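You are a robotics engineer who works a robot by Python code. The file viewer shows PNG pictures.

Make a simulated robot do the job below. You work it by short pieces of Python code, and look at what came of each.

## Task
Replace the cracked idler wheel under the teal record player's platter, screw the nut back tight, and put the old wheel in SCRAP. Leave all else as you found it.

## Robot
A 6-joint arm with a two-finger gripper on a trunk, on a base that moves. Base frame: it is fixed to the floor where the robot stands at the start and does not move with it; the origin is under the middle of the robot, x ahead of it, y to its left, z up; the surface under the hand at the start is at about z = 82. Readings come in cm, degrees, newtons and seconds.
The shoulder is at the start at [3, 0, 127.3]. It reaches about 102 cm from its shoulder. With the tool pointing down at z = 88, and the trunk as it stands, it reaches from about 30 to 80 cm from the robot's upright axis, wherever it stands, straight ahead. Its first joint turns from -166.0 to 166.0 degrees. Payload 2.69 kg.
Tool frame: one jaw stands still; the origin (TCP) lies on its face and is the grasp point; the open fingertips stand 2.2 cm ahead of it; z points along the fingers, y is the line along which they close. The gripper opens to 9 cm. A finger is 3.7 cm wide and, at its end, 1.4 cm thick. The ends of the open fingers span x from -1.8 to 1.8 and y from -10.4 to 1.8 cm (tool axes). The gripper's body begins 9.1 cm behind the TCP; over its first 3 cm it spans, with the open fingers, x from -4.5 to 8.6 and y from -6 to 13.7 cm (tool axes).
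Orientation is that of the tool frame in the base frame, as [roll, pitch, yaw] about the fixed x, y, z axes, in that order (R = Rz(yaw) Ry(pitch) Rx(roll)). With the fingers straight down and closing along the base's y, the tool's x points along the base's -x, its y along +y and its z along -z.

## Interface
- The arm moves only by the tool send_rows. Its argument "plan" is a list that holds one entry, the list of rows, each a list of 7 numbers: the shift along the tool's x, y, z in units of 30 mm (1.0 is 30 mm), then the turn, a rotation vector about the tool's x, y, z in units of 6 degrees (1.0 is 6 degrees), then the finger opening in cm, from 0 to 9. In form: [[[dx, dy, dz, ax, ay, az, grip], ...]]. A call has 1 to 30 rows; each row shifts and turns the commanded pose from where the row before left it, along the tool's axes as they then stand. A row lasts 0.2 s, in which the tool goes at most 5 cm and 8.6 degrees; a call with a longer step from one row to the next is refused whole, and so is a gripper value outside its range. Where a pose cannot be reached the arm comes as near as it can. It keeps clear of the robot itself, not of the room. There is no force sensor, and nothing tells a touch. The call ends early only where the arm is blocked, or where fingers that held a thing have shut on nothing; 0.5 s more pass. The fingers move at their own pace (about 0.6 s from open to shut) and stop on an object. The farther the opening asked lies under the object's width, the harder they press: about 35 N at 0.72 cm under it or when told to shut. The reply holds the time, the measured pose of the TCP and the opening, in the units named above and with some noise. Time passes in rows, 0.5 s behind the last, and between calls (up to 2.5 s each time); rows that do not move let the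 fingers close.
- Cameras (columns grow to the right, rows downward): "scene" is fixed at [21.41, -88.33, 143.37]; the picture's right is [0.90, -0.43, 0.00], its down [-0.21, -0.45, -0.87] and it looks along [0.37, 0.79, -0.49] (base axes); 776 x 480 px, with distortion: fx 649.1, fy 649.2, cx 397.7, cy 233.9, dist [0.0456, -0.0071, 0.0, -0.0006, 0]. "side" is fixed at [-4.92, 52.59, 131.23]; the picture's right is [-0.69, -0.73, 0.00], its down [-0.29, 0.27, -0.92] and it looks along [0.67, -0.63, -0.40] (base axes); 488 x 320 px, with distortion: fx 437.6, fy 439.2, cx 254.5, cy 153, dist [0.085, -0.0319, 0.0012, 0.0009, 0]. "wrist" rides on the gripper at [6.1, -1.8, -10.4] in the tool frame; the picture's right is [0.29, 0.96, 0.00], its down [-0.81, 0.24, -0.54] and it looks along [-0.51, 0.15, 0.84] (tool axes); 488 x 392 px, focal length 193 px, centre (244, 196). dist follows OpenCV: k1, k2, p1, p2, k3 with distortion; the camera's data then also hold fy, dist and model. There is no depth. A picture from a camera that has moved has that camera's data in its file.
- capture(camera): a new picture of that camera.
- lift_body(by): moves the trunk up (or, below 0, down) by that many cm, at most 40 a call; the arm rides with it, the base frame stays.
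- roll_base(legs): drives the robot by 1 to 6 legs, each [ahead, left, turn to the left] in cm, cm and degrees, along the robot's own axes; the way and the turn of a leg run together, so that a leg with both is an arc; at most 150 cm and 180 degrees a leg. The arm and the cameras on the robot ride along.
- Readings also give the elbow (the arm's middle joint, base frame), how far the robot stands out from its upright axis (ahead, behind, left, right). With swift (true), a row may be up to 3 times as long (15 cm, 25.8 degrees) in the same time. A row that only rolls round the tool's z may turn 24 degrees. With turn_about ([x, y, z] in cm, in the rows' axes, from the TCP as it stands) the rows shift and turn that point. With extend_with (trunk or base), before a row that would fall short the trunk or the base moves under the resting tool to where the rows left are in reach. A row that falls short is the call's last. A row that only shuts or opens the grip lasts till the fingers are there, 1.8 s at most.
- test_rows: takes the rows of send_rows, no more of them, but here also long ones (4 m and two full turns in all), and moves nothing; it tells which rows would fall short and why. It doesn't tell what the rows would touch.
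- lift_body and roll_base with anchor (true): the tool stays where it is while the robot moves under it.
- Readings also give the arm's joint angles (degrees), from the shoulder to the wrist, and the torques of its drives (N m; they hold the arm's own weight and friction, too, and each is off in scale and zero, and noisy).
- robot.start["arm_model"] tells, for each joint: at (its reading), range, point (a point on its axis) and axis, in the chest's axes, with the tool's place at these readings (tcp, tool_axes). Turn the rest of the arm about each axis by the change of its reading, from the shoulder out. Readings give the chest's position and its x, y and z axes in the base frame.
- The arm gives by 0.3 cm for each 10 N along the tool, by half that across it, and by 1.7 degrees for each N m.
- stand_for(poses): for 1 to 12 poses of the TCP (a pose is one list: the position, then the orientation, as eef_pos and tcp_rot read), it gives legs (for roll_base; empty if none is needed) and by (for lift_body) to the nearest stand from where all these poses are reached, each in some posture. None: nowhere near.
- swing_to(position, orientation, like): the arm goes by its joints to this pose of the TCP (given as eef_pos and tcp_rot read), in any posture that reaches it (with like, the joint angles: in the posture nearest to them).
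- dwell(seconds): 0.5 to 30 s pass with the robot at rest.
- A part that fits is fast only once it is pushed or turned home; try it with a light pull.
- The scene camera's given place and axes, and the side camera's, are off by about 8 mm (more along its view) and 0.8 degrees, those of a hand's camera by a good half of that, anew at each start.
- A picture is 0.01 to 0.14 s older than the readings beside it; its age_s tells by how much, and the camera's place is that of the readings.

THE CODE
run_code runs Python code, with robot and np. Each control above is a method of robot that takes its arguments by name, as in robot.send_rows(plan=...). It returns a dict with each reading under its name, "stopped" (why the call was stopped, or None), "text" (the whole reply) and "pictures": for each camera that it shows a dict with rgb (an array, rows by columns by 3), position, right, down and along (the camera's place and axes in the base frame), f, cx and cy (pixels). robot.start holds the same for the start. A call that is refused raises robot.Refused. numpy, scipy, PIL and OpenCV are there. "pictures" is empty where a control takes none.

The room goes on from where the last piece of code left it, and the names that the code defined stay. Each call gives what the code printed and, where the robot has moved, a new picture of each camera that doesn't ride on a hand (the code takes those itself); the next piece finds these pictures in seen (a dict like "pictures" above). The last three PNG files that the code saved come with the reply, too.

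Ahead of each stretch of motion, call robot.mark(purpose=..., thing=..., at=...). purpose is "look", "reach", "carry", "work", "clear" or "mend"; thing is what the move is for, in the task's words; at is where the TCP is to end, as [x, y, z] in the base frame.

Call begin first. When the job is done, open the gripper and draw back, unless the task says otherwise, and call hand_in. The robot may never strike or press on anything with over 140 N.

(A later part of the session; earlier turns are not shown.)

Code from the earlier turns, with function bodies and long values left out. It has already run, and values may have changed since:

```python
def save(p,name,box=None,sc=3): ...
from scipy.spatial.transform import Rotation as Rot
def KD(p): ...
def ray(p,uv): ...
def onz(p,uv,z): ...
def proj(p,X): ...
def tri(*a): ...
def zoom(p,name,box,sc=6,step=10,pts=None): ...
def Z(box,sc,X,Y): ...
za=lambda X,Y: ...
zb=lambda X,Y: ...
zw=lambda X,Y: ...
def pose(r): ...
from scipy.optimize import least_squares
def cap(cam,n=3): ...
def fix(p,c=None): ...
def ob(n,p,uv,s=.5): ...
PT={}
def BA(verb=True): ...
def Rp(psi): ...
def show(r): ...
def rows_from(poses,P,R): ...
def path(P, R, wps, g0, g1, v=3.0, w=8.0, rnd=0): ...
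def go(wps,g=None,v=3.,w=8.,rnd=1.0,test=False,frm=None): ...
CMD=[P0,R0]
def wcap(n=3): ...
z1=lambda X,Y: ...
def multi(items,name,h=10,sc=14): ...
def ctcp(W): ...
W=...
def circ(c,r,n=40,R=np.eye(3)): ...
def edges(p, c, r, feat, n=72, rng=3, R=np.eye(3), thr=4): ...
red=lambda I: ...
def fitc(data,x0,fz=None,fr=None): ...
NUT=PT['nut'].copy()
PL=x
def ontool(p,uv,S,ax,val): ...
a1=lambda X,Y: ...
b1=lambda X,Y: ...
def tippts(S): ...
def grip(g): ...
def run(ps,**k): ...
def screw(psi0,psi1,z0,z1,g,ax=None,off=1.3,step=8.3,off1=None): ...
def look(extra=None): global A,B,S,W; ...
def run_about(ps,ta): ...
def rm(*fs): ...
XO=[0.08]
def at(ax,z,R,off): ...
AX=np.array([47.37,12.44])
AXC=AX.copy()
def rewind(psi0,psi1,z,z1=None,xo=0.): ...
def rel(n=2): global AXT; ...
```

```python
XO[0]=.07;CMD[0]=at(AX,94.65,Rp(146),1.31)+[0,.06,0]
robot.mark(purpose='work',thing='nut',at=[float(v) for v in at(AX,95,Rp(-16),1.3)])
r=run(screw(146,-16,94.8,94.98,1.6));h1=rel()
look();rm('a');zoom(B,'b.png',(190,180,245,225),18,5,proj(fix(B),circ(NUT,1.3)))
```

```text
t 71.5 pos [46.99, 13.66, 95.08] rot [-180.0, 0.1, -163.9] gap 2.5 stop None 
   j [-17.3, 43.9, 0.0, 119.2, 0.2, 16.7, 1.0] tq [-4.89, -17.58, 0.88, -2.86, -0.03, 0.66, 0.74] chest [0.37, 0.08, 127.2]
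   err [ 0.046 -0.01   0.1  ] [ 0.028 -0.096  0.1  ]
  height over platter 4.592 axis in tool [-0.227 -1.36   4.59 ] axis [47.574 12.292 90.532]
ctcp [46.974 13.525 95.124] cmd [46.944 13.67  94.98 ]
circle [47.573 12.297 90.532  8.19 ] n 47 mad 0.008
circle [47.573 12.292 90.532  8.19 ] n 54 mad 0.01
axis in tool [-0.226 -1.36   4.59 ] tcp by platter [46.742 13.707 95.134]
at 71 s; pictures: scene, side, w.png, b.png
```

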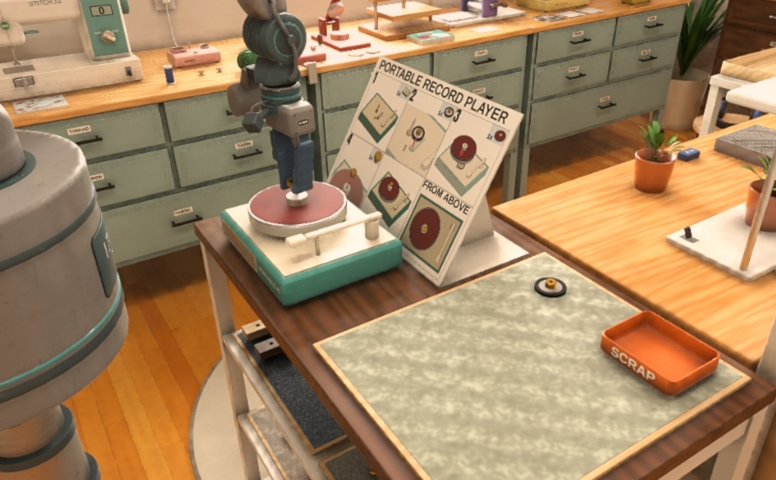

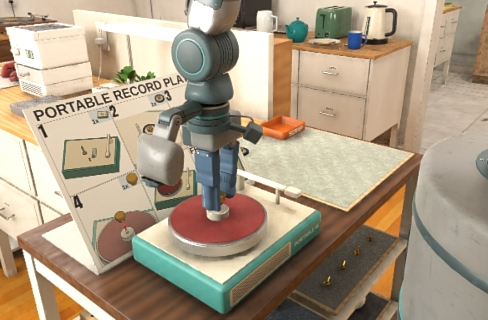

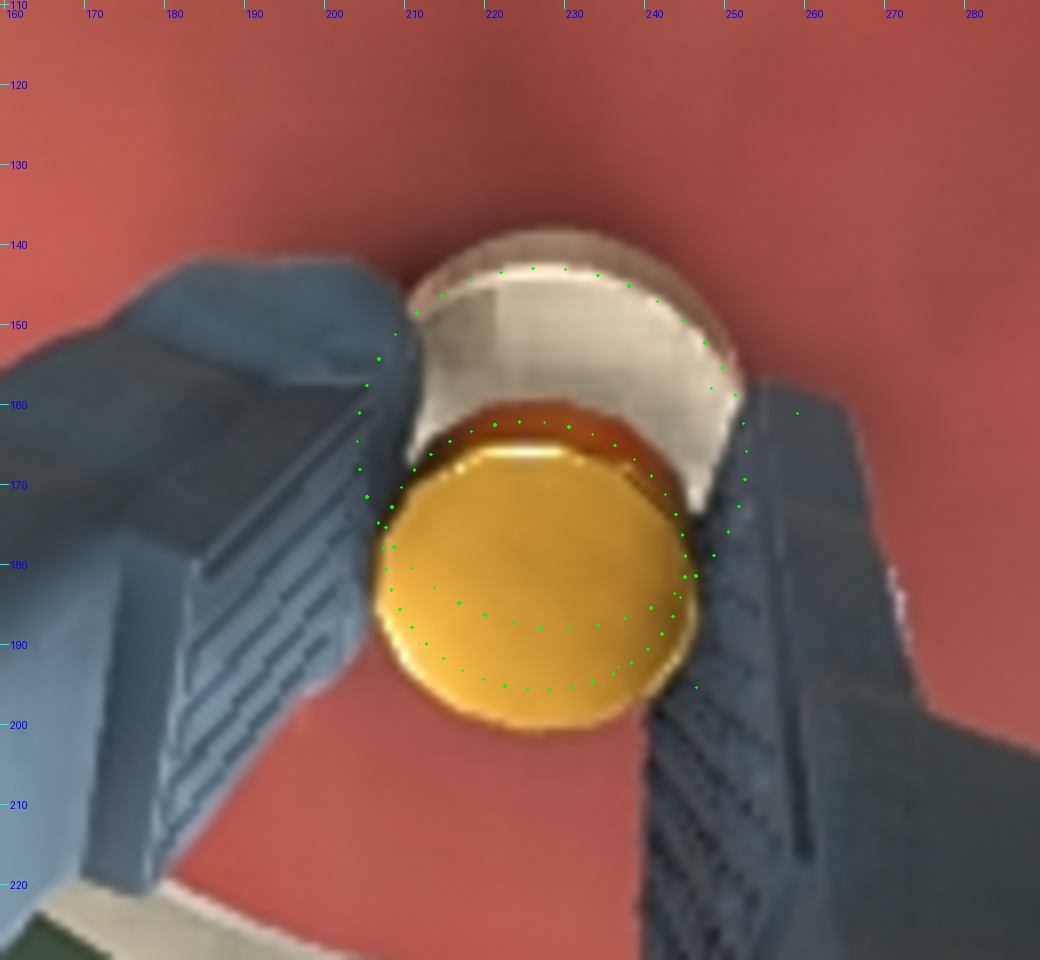

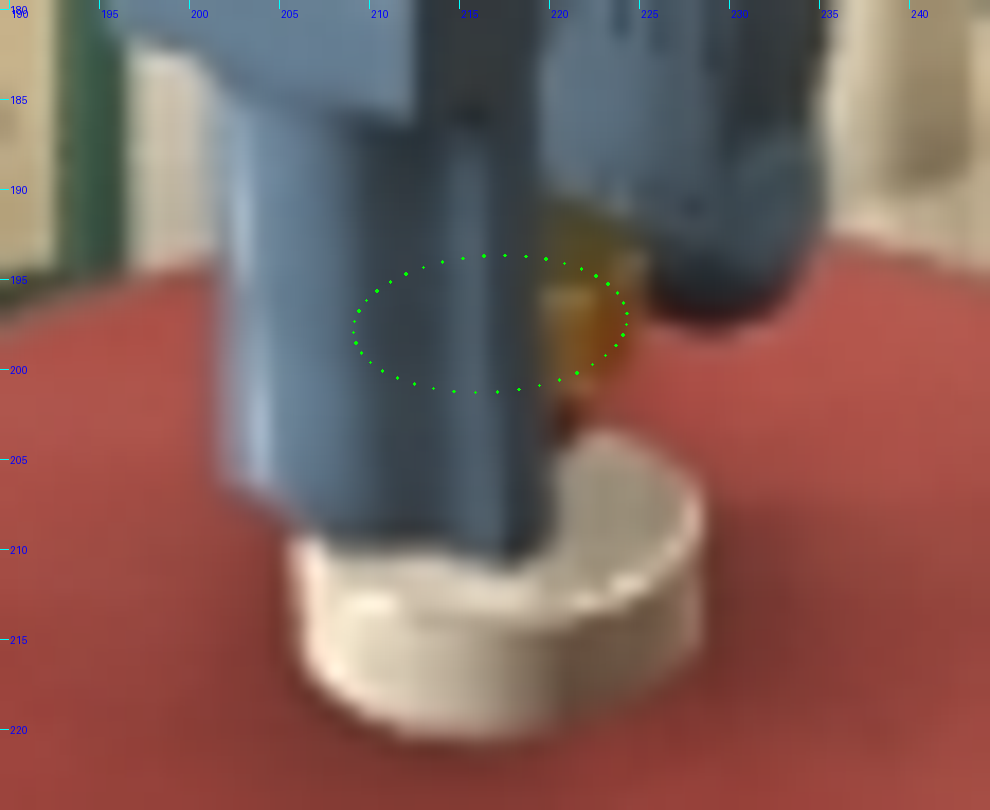

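```python
WN=W
XO[0]=0.;CMD[0]=CMD[0]+[0,0,.1]
NP=np.array([47.5,-22.])
robot.mark(purpose='carry',thing='nut',at=[float(v) for v in at(NP,84.8,Rp(80),1.3)])
p0=CMD[0].copy()
r=go([(p0+[0,0,3.5],Rp(-16),1.3),((48,-10,98),Rp(45)),(at(NP,91,Rp(80),1.3),Rp(80)),(at(NP,86.2,Rp(80),1.3),Rp(80),2)],rnd=1)
W5=wcap();A5=cap('scene');B5=cap('side');S5=ctcp(W5);print(S5[0])
c=S5[0]+S5[1]@[-.07,-1.3,0]
pts=np.vstack([circ(c-[0,0,.23],1.3),circ(c-[0,0,2.33],.7,20),tippts(S5)])
def zat(p,name,X,h,sc,pts=None,step=5):
    u,v=proj(fix(p),X)[0].astype(int);zoom(p,name,(u-h,v-h,u+h,v+h),sc,step,None if pts is None else proj(fix(p),pts));print(name,(u-h,v-h),sc)
zat(A5,'a.png',c-[0,0,1],30,15,pts);zat(B5,'b.png',PL[:3]+[0,0,1],22,18,circ(PL[:3]+[0,0,1.3],1.9));zoom(W5,'w.png',(0,0,488,392),2.8,20,pts=proj(fix(W5),np.array(list(PT.values()))))
```

```text
t 75.8 pos [48.76, -21.97, 86.17] rot [-179.8, 0.0, 100.0] gap 2.5 stop None 
   j [25.6, 58.3, 0.0, 106.1, -0.1, 15.4, 54.5] tq [-2.82, -21.57, 1.44, -3.47, -0.15, 0.37, 0.55] chest [0.44, -0.12, 127.39]
   err [-0.02  -0.196 -0.03 ] [-0.035  0.197 -0.   ]
[ 48.706 -22.01   86.215]
a.png (np.int64(346), np.int64(308)) 15
b.png (np.int64(195), np.int64(187)) 18
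at 76 s; pictures: scene, side, a.png, b.png, w.png
```

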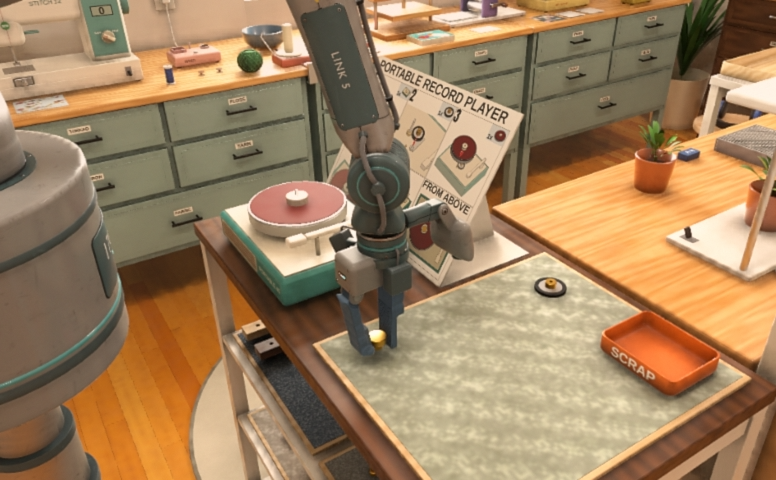

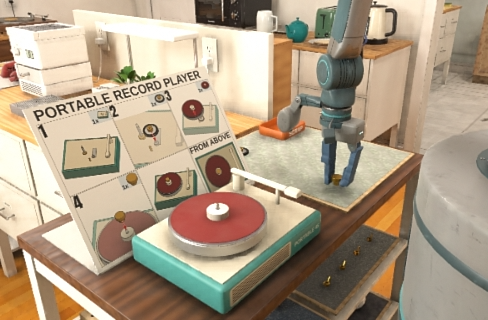

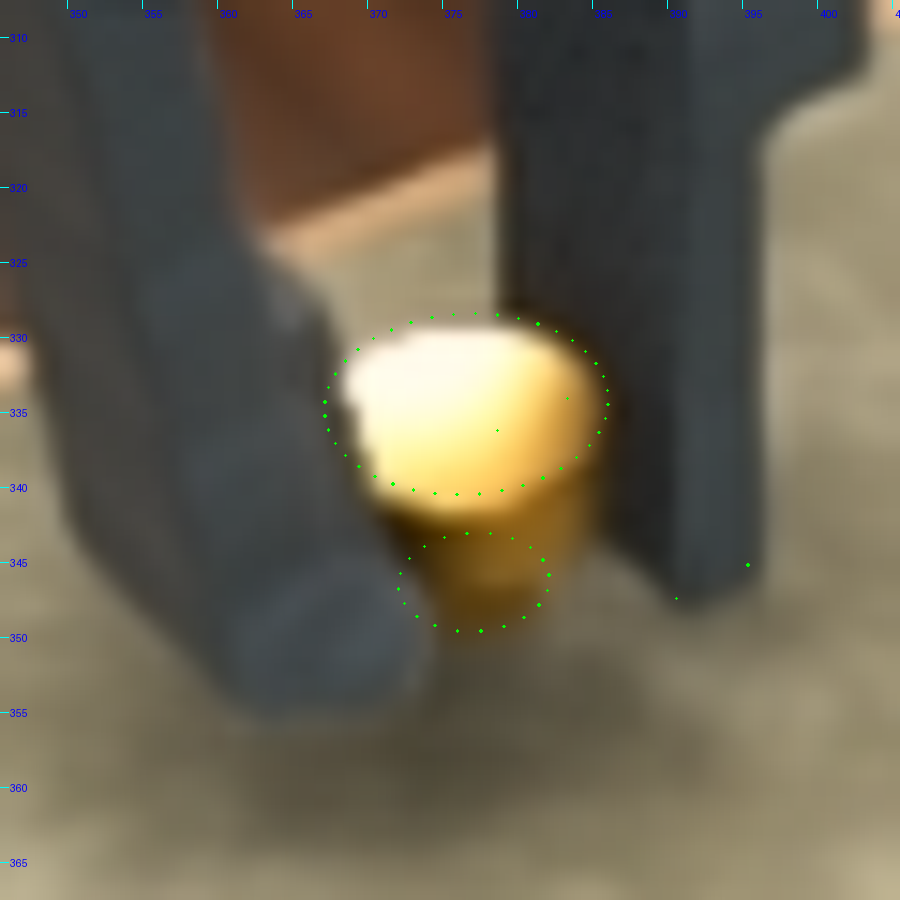

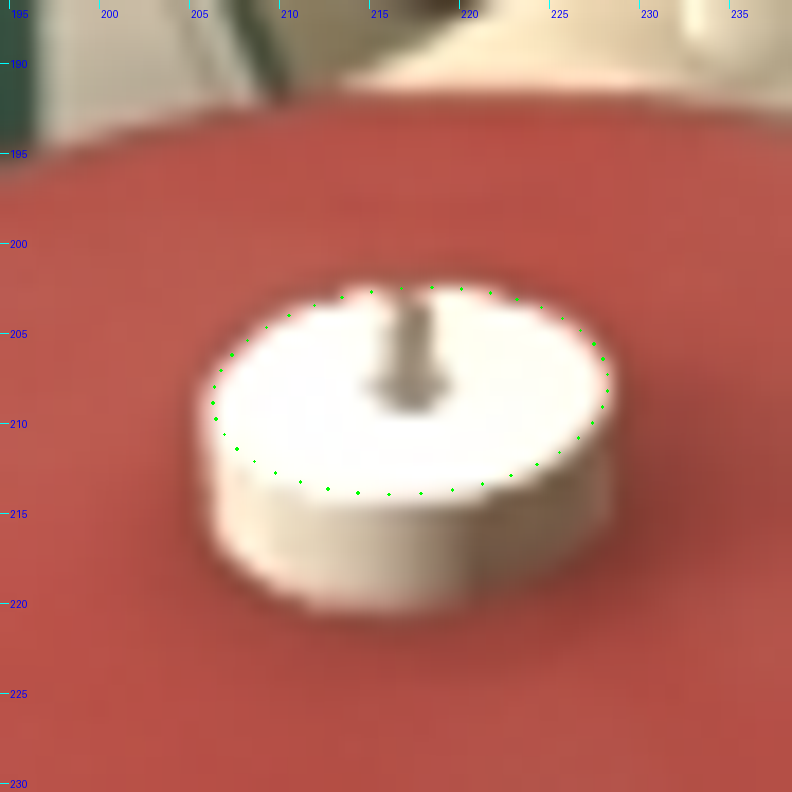

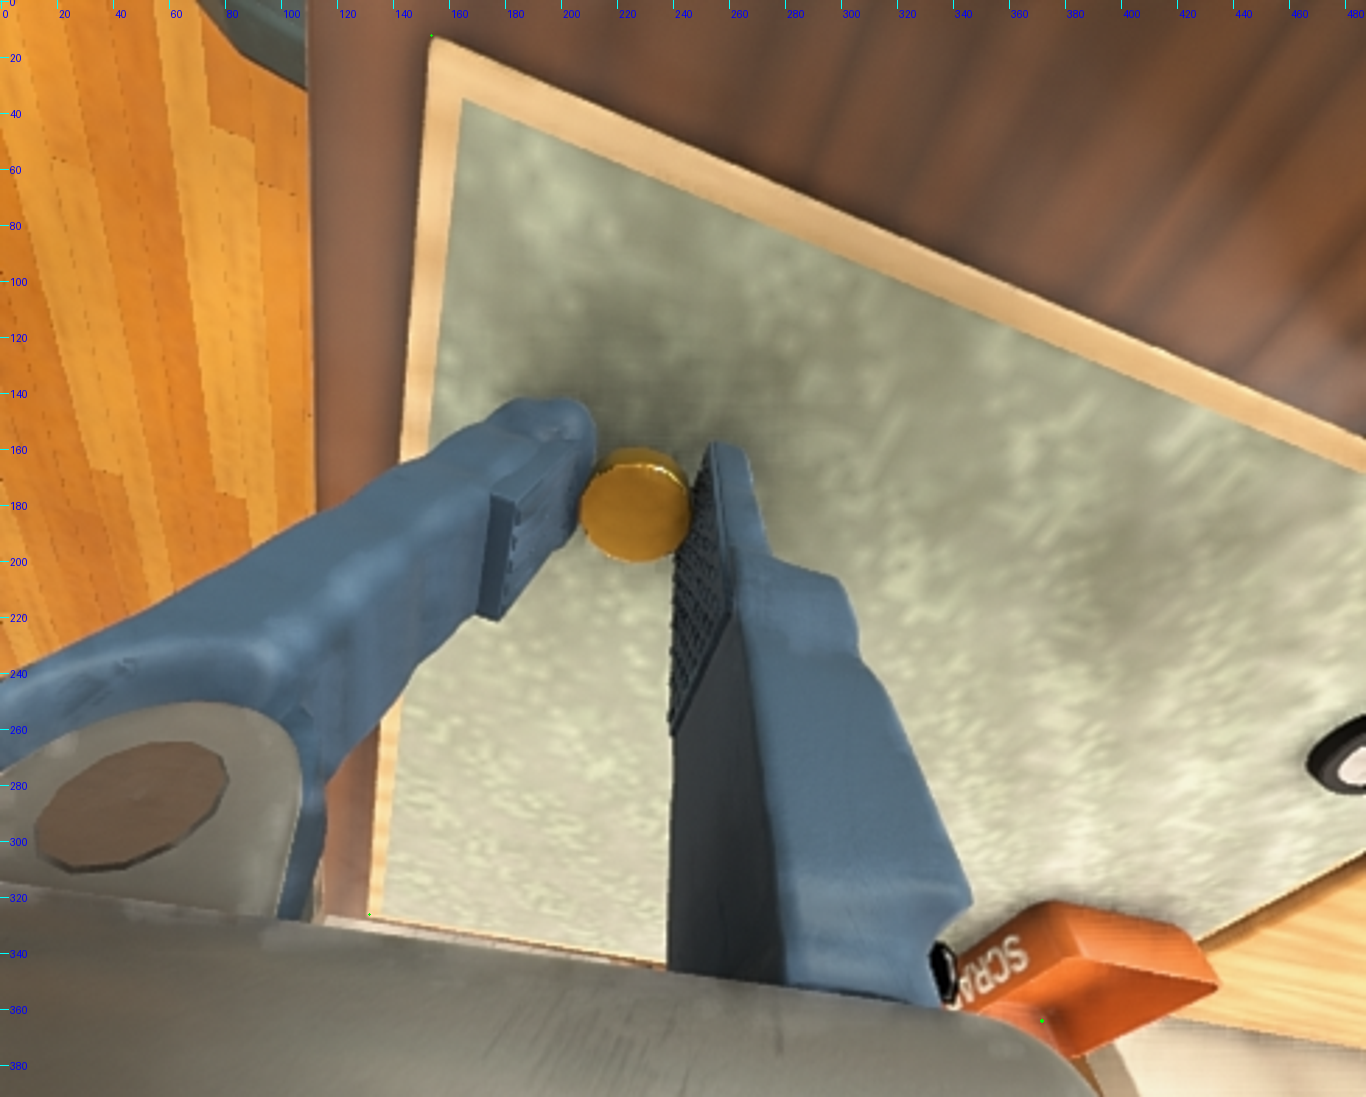

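```python
print('tip c',ontool(A5,Z((346,308),15,328,632),S5,0,-1.75))
r=run([(at(NP,z,Rp(80),1.3),Rp(80),1.6) for z in(85.6,85.15,84.9,84.72)])
W6=wcap();A6=cap('scene');S6=ctcp(W6);print(S6[0])
c=S6[0]+S6[1]@[-.07,-1.3,0]
zat(A6,'a.png',c-[0,0,1],30,15,np.vstack([circ(c-[0,0,.3],1.3),circ([*c[:2],82.5],.7,20),tippts(S6)]))
```

```text
tip c [-1.75  -3.889  0.488]
t 76.9 pos [48.88, -22.03, 84.94] rot [-179.9, 0.0, 100.0] gap 2.5 stop None 
   j [25.7, 60.1, 0.0, 105.0, 0.1, 14.8, 54.2] tq [-2.11, -17.43, 0.88, -2.93, -0.03, 0.19, 0.51] chest [0.34, -0.14, 127.3]
   err [ 0.1   -0.256  0.22 ] [-0.017  0.098 -0.   ]
[ 48.814 -22.061  85.02 ]
a.png (np.int64(347), np.int64(315)) 15
at 77 s; pictures: scene, side, a.png
```

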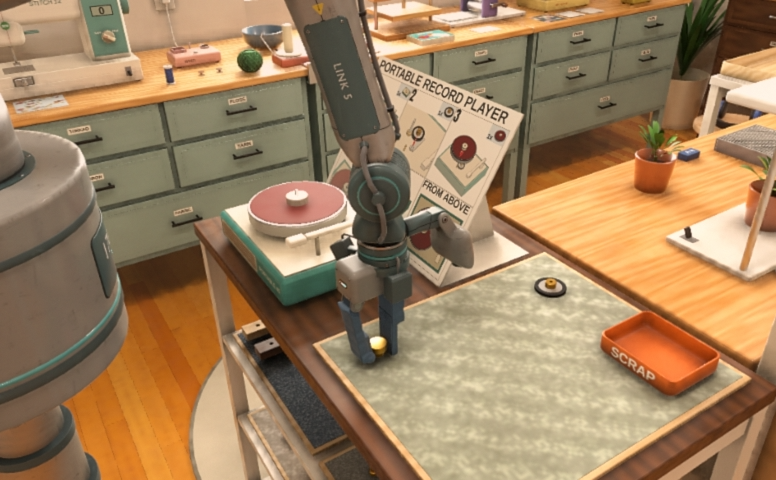

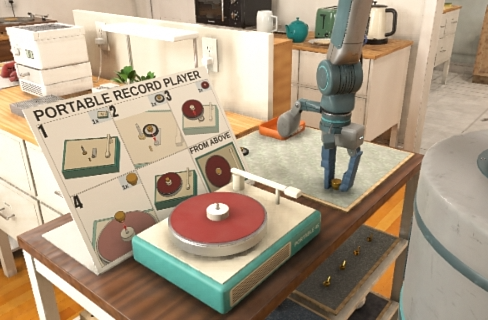

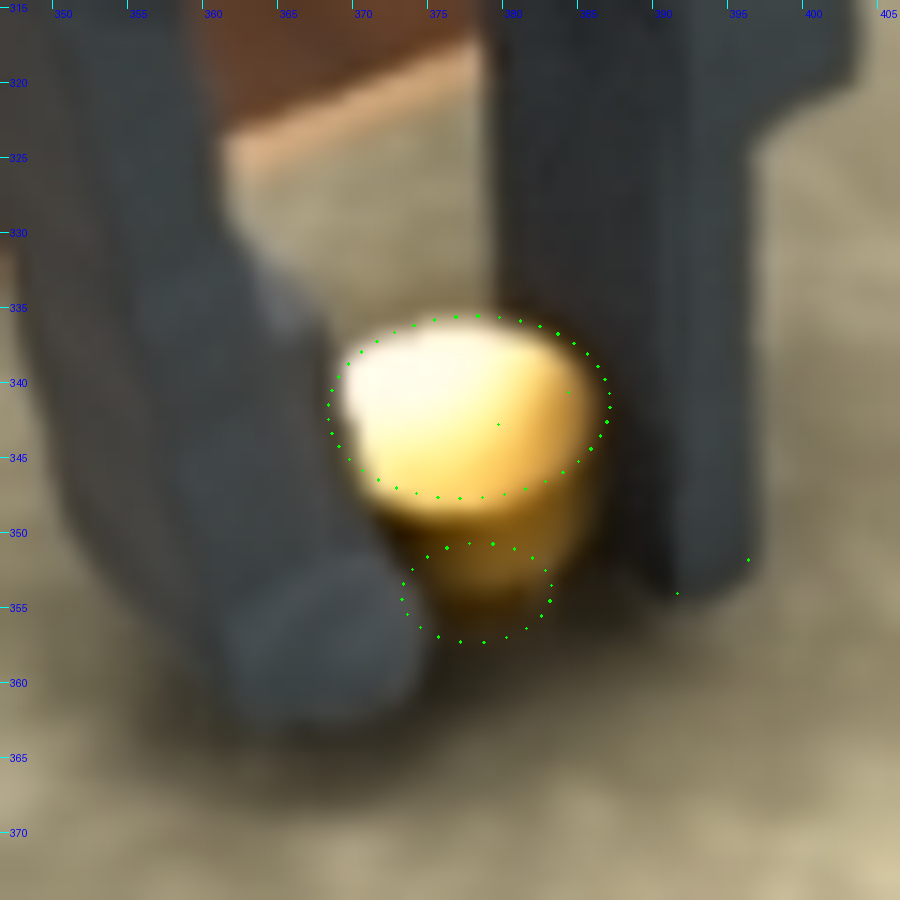

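```python
def Rt(psi,th): return Rp(psi)@Rot.from_euler('x',-th,degrees=True).as_matrix()
def tilted(ax,zs,psi,th,rad,h,clear=0.1,side=0.):
    # TCP for: fixed fingertip 'clear' over surface zs, fixed face 'side' from the top edge of a boss (rad,h)
    t=np.radians(th);z=zs+clear+2.2*np.cos(t);w=z-(zs+h);u=rad+side-w*np.tan(t)
    return np.array([ax[0],ax[1],z])+Rp(psi)@[0,u,0]
robot.mark(purpose='clear',thing='nut',at=[float(v) for v in at(NP,89,Rp(80),1.7)])
r=run([(at(NP,84.88,Rp(80),1.3),Rp(80),1.6),(at(NP,84.88,Rp(80),1.3),Rp(80),3.8),(at(NP,84.95,Rp(80),1.7),Rp(80),3.8),(at(NP,86,Rp(80),1.8),Rp(80),3.8),(at(NP,88,Rp(80),1.8),Rp(80),3.8)])
CMD[0]=CMD[0]+[0,-.15,0]
RPL=Rt(80,7);AX=np.array([47.38,12.44])
pg=tilted(AX,90.55,80,7,1.9,1.3,.1,0.);ph=tilted(AX,90.55,80,7,1.9,1.3,.1,.5)
robot.mark(purpose='reach',thing='platter',at=[float(v) for v in pg])
r=go([((49,-16,98.5),Rp(80)),(ph+[0,-2,7],RPL),(ph+[0,0,4],RPL),(ph+[0,0,1.0],RPL,1.6)],g=5.4)
h=rel();W7=wcap();A7=cap('scene');B7=cap('side');S7=ctcp(W7);print(S7[0])
zat(A7,'a.png',PL[:3]+[0,0,2],30,15,tippts(S7));zat(A7,'b.png',np.array([*NP,83.5]),22,18);zoom(W7,'w.png',(140,90,290,230),7,10,proj(fix(W7),circ(PL[:3]+[0,0,1.3],1.9)))
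```

```text
t 78.6 pos [49.39, -21.82, 88.2] rot [-179.9, -0.1, 100.0] gap 3.8 stop None 
   j [25.2, 56.0, 0.0, 106.5, 0.1, 17.3, 54.6] tq [-2.82, -21.83, 1.3, -3.36, -0.09, 0.66, 0.51] chest [0.44, -0.24, 127.21]
   err [ 0.117 -0.133  0.2  ] [0.081 0.116 0.   ]
t 83.2 pos [49.53, 12.68, 93.69] rot [173.1, -0.1, 100.1] gap 5.39 stop None 
   j [-15.6, 45.7, 0.0, 119.8, -5.3, 7.4, 100.7] tq [-3.48, -18.45, 1.22, -2.38, -0.07, 0.34, 0.38] chest [0.43, 0.17, 127.27]
   err [-0.095 -0.156 -0.144] [0.081 0.116 0.1  ]
  height over platter 3.191 axis in tool [ 0.05  -2.448  2.914] axis [47.402 12.523 90.65 ]
[49.453 12.84  93.841]
a.png (np.int64(265), np.int64(161)) 15
b.png (np.int64(354), np.int64(325)) 18
at 83 s; pictures: scene, side, a.png, b.png, w.png
```

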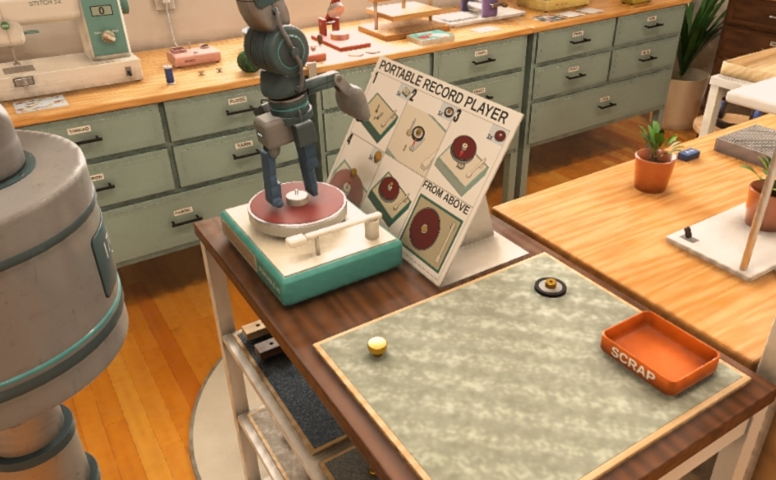

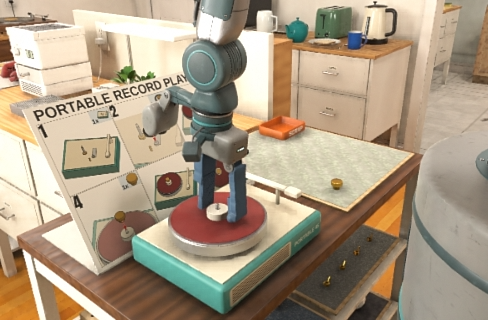

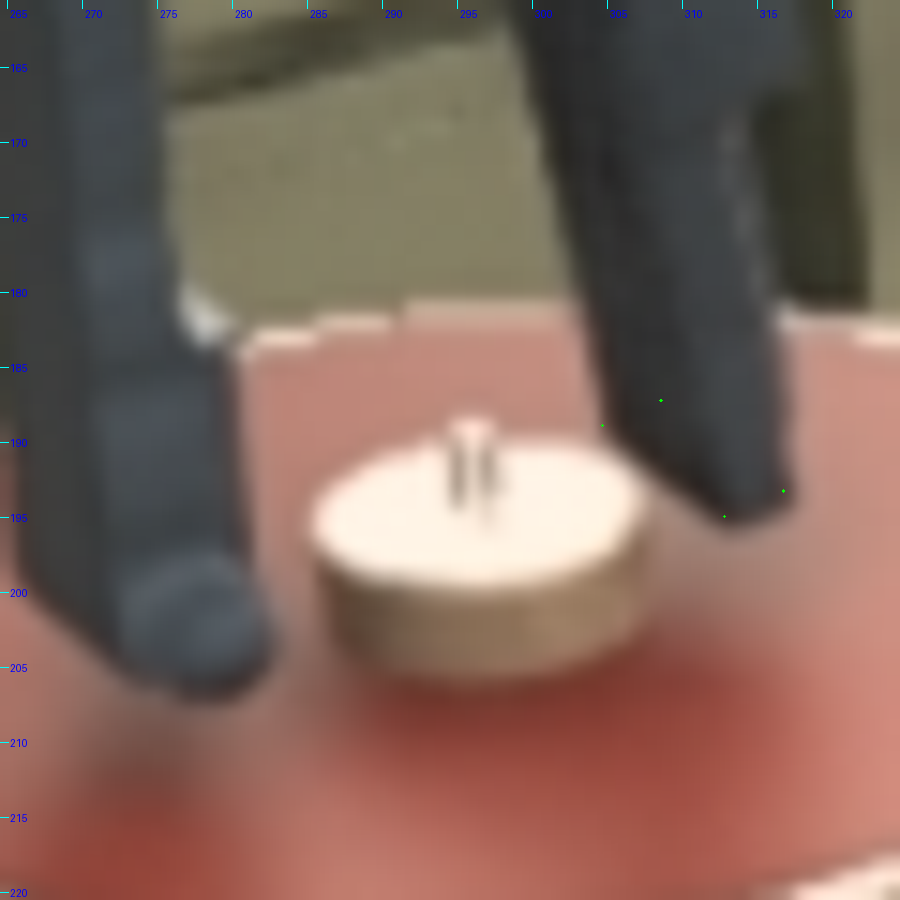

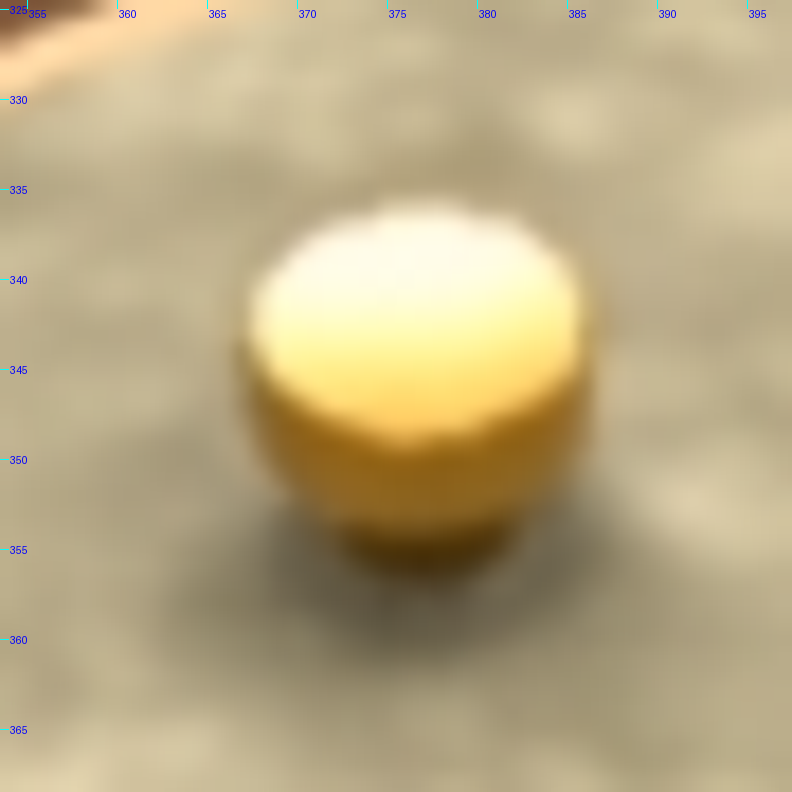

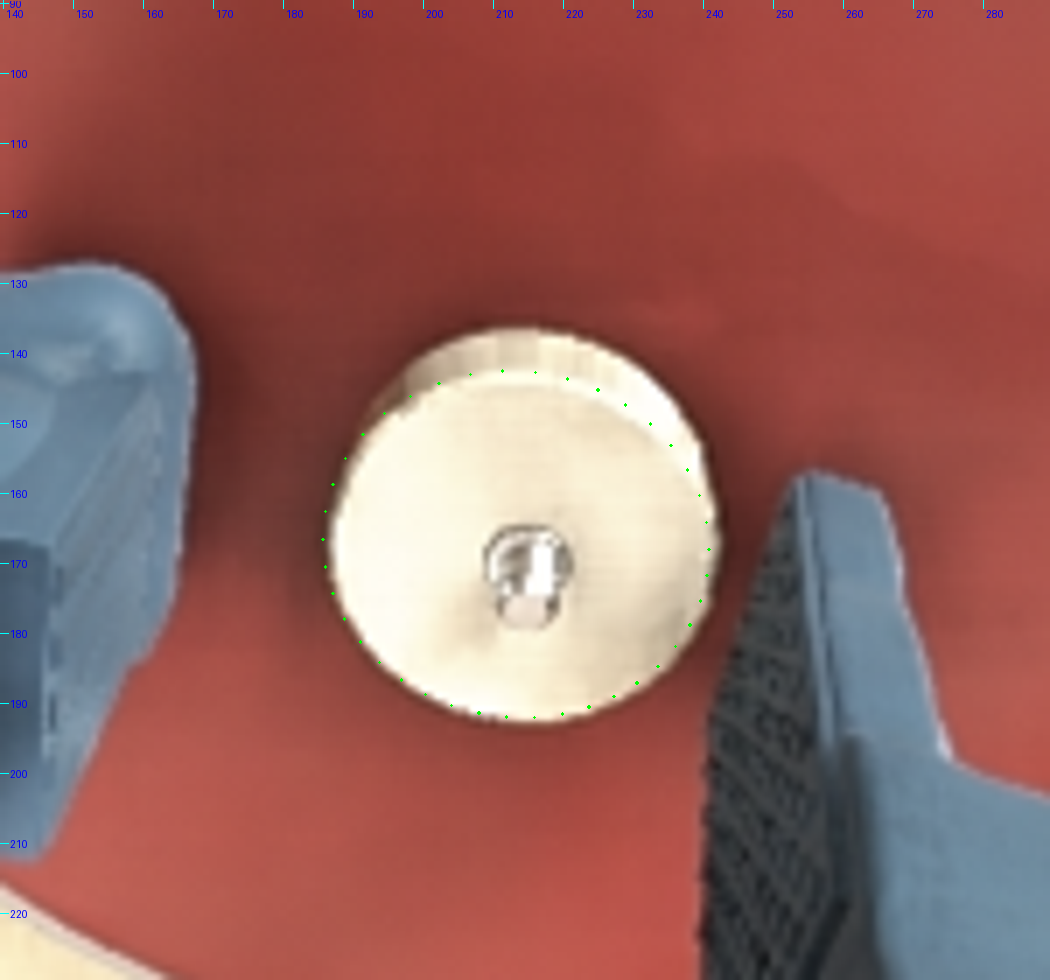

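```python
CMD[0]=np.array([*AX,90.55])-S7[1]@AXT;print(CMD[0],pg)
yv=Rp(80)[:,1]
pg=tilted(AX,90.55,80,7,1.9,1.3,.05,0.)
r=run([(pg+yv*.3+[0,0,.45],RPL,5.0),(pg+yv*.15+[0,0,.1],RPL,4.6),(pg,RPL,4.6),(pg,RPL,2.8)])
h=rel();AXT_G=AXT.copy();W8=wcap();A8=cap('scene');B8=cap('side');S8=ctcp(W8);print(S8[0])
zat(A8,'a.png',PL[:3]+[0,0,2],30,15,tippts(S8));zat(B8,'b.png',PL[:3]+[0,0,2],30,15,tippts(S8));zoom(W8,'w.png',(140,90,290,230),7,10)
```

```text
[49.431 12.757 93.741] [49.132 12.749 92.834]
t 84.4 pos [49.33, 12.8, 92.95] rot [173.6, 0.3, 100.1] gap 3.76 stop None 
   j [-15.9, 46.8, 0.0, 119.3, -7.3, 7.7, 103.0] tq [-3.53, -15.74, 1.64, -3.65, -0.15, -0.27, 0.49] chest [0.22, 0.06, 127.31]
   err [0.192 0.05  0.166] [-0.4    0.538  0.098]
  height over platter 2.41 axis in tool [-0.027 -1.988  2.205] axis [47.467 12.426 90.542]
[49.167 12.772 92.952]
a.png (np.int64(265), np.int64(161)) 15
b.png (np.int64(187), np.int64(174)) 15
at 84 s; pictures: scene, side, a.png, b.png, w.png
```

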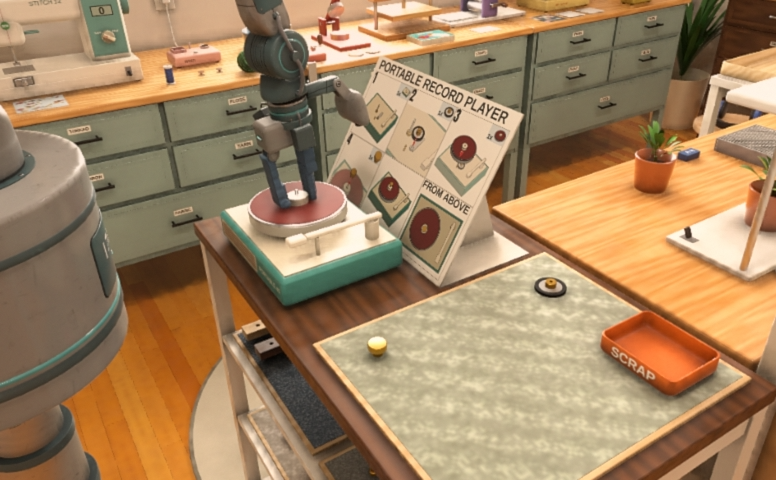

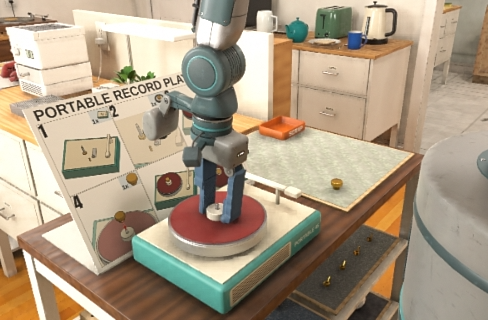

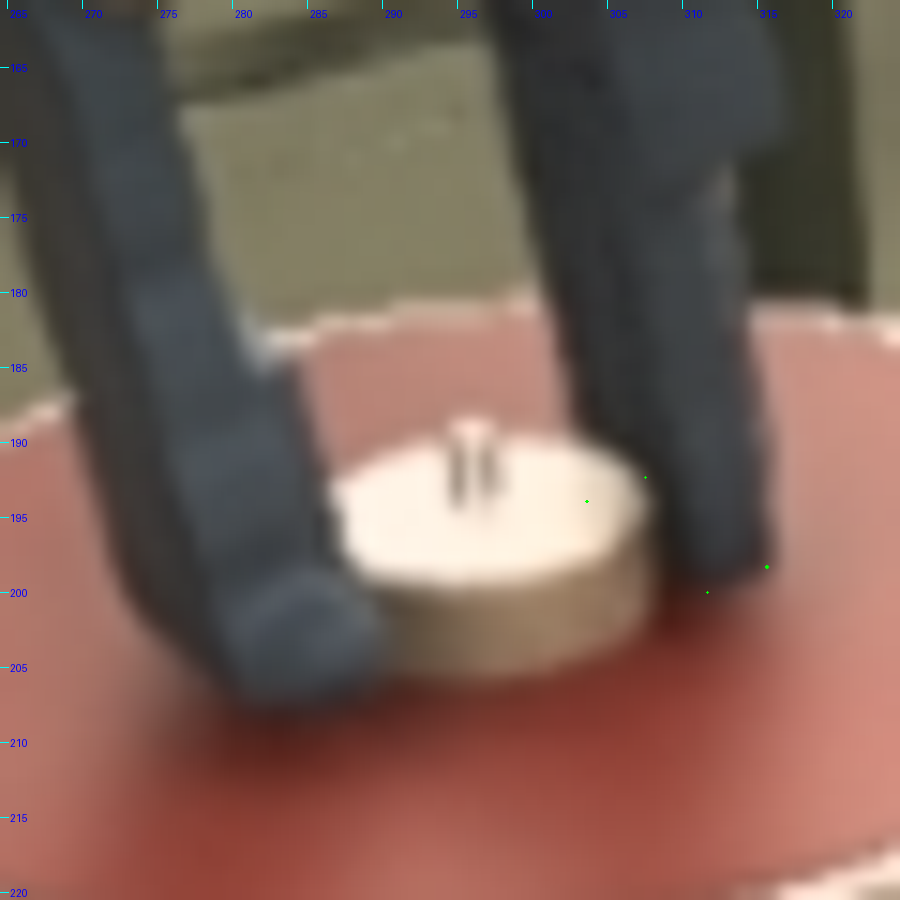

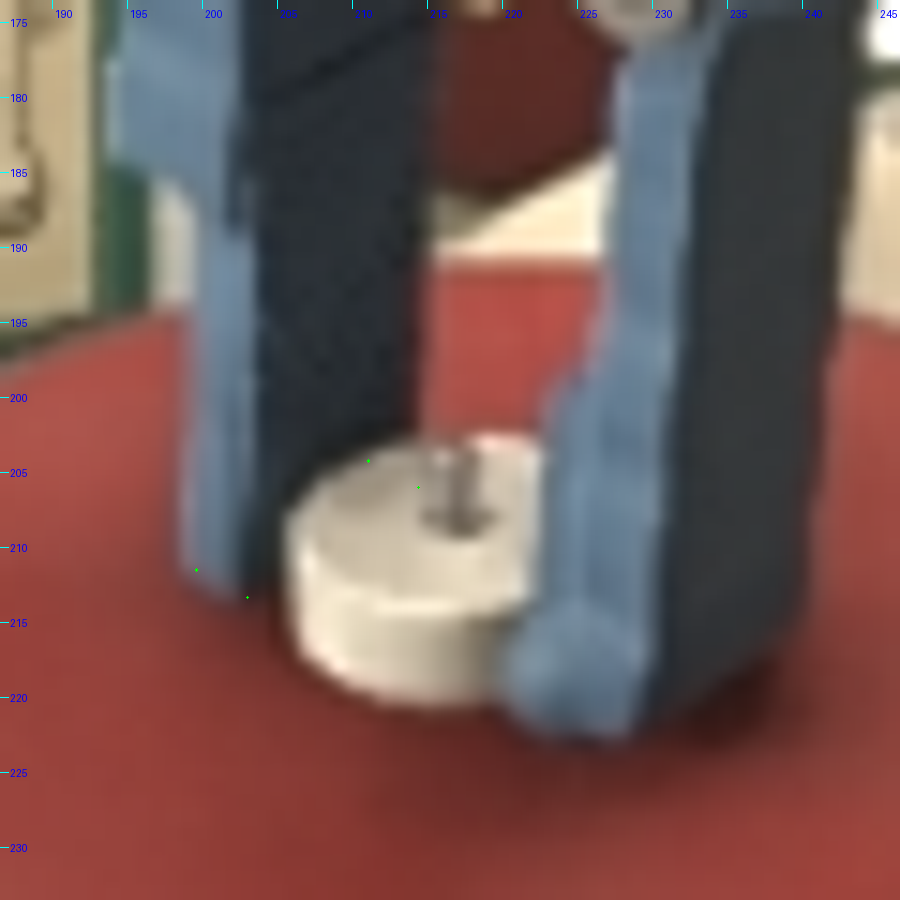

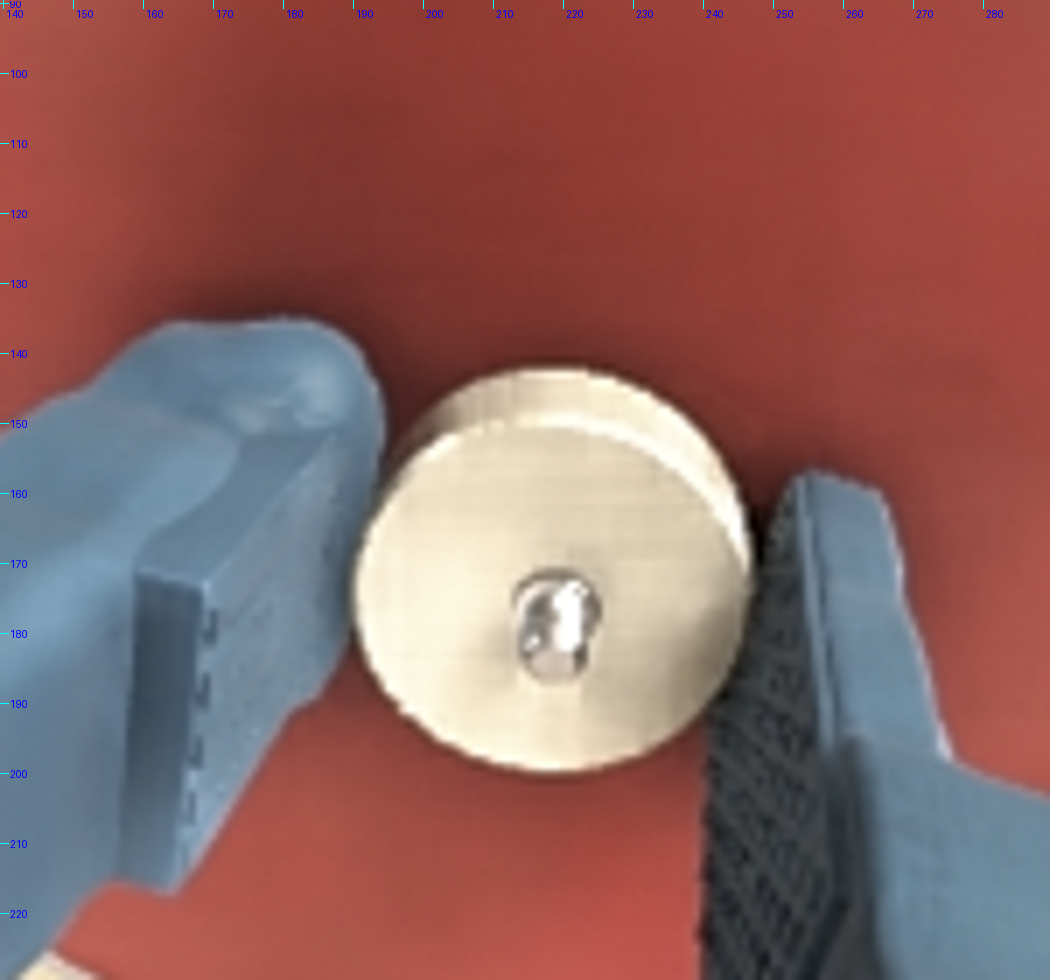

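```python
def Rn(x): return Rot.from_rotvec(np.radians([x[3],x[4],0])).as_matrix()
def fit3(ps,x0,rad=8.19,feat=red,rngs=(8,4,3),n=72,thr=4):
    x=np.array(x0,float)
    for rg in rngs:
        O=[];D=[];Wt=[]
        for p in ps:
            q=fix(p)
            for u in edges(p,x[:3],rad,feat,rng=rg,R=Rn(x),n=n,thr=thr):
                o,d=ray(q,u);O.append(o);D.append(d);Wt.append(q['f']/np.linalg.norm(o-x[:3])*(1 if p['cam']=='wrist' else .6))
        O,D,Wt=map(np.array,(O,D,Wt))
        def f(x):
            nn=Rn(x)[:,2];X=O+D*(((x[:3]-O)@nn)/(D@nn))[:,None];return (np.linalg.norm(X-x[:3],axis=1)-rad)*Wt
        S=least_squares(f,x,loss='cauchy',f_scale=.3 if rg<5 else 1);x=S.x
    print('  fit3',[p['cam'] for p in ps],x,'n',len(O),'mad px',np.median(np.abs(S.fun)).round(2));return x
x0=[*PL[:3],0,0]
fit3([A7,B7],x0);fit3([W7,A7,B7],x0);fit3([A8,B8],x0);fit3([W8,A8,B8],x0)
PP=np.array([59.5,-33.])
robot.mark(purpose='carry',thing='platter',at=[float(v) for v in tilted(PP,85,100,7,1.9,1.3)])
r=run([(pg+[0,0,dz],RPL,2.8) for dz in(.25,.6,1.0,1.4)])
W=wcap();A=cap('scene');B=cap('side');S=ctcp(W);print(S[0])
x=fit3([A,B],np.array(x0)+[0,0,1.2,0,0]);x=fit3([W,A,B],x)
pts=np.vstack([circ(x[:3],8.19,R=Rn(x)),[PT[n] for n in('dFL','dFR','dBL','dBR')]])
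zoom(A,'a.png',(215,150,405,285),6,10,proj(fix(A),pts));zoom(B,'b.png',(125,160,325,290),6,10,proj(fix(B),pts));zoom(W,'w.png',(140,90,290,230),7,10)
```

```text
fit3 ['scene', 'side'] [47.358 12.475 90.514 -0.552  0.313] n 129 mad px 0.16
  fit3 ['wrist', 'scene', 'side'] [47.367 12.523 90.613 -0.185 -0.539] n 186 mad px 0.18
  fit3 ['scene', 'side'] [47.384 12.49  90.542 -0.636 -0.56 ] n 129 mad px 0.16
  fit3 ['wrist', 'scene', 'side'] [47.419 12.457 90.519 -0.524 -0.681] n 185 mad px 0.13
t 85.7 pos [49.23, 12.8, 94.06] rot [173.3, 0.1, 100.1] gap 3.76 stop None 
   j [-15.8, 45.1, 0.0, 120.4, -5.7, 7.6, 101.3] tq [-4.42, -20.71, 1.34, -5.19, -0.06, -0.12, 0.61] chest [0.43, 0.08, 127.17]
   err [ 0.092  0.05  -0.124] [-0.151  0.278  0.1  ]
[49.19  12.619 94.135]
  fit3 ['scene', 'side'] [47.367 12.484 91.576 -0.584 -1.061] n 129 mad px 0.13
  fit3 ['wrist', 'scene', 'side'] [47.431 12.343 91.633 -0.938 -1.682] n 186 mad px 0.28
at 86 s; pictures: scene, side, a.png, b.png, w.png
```

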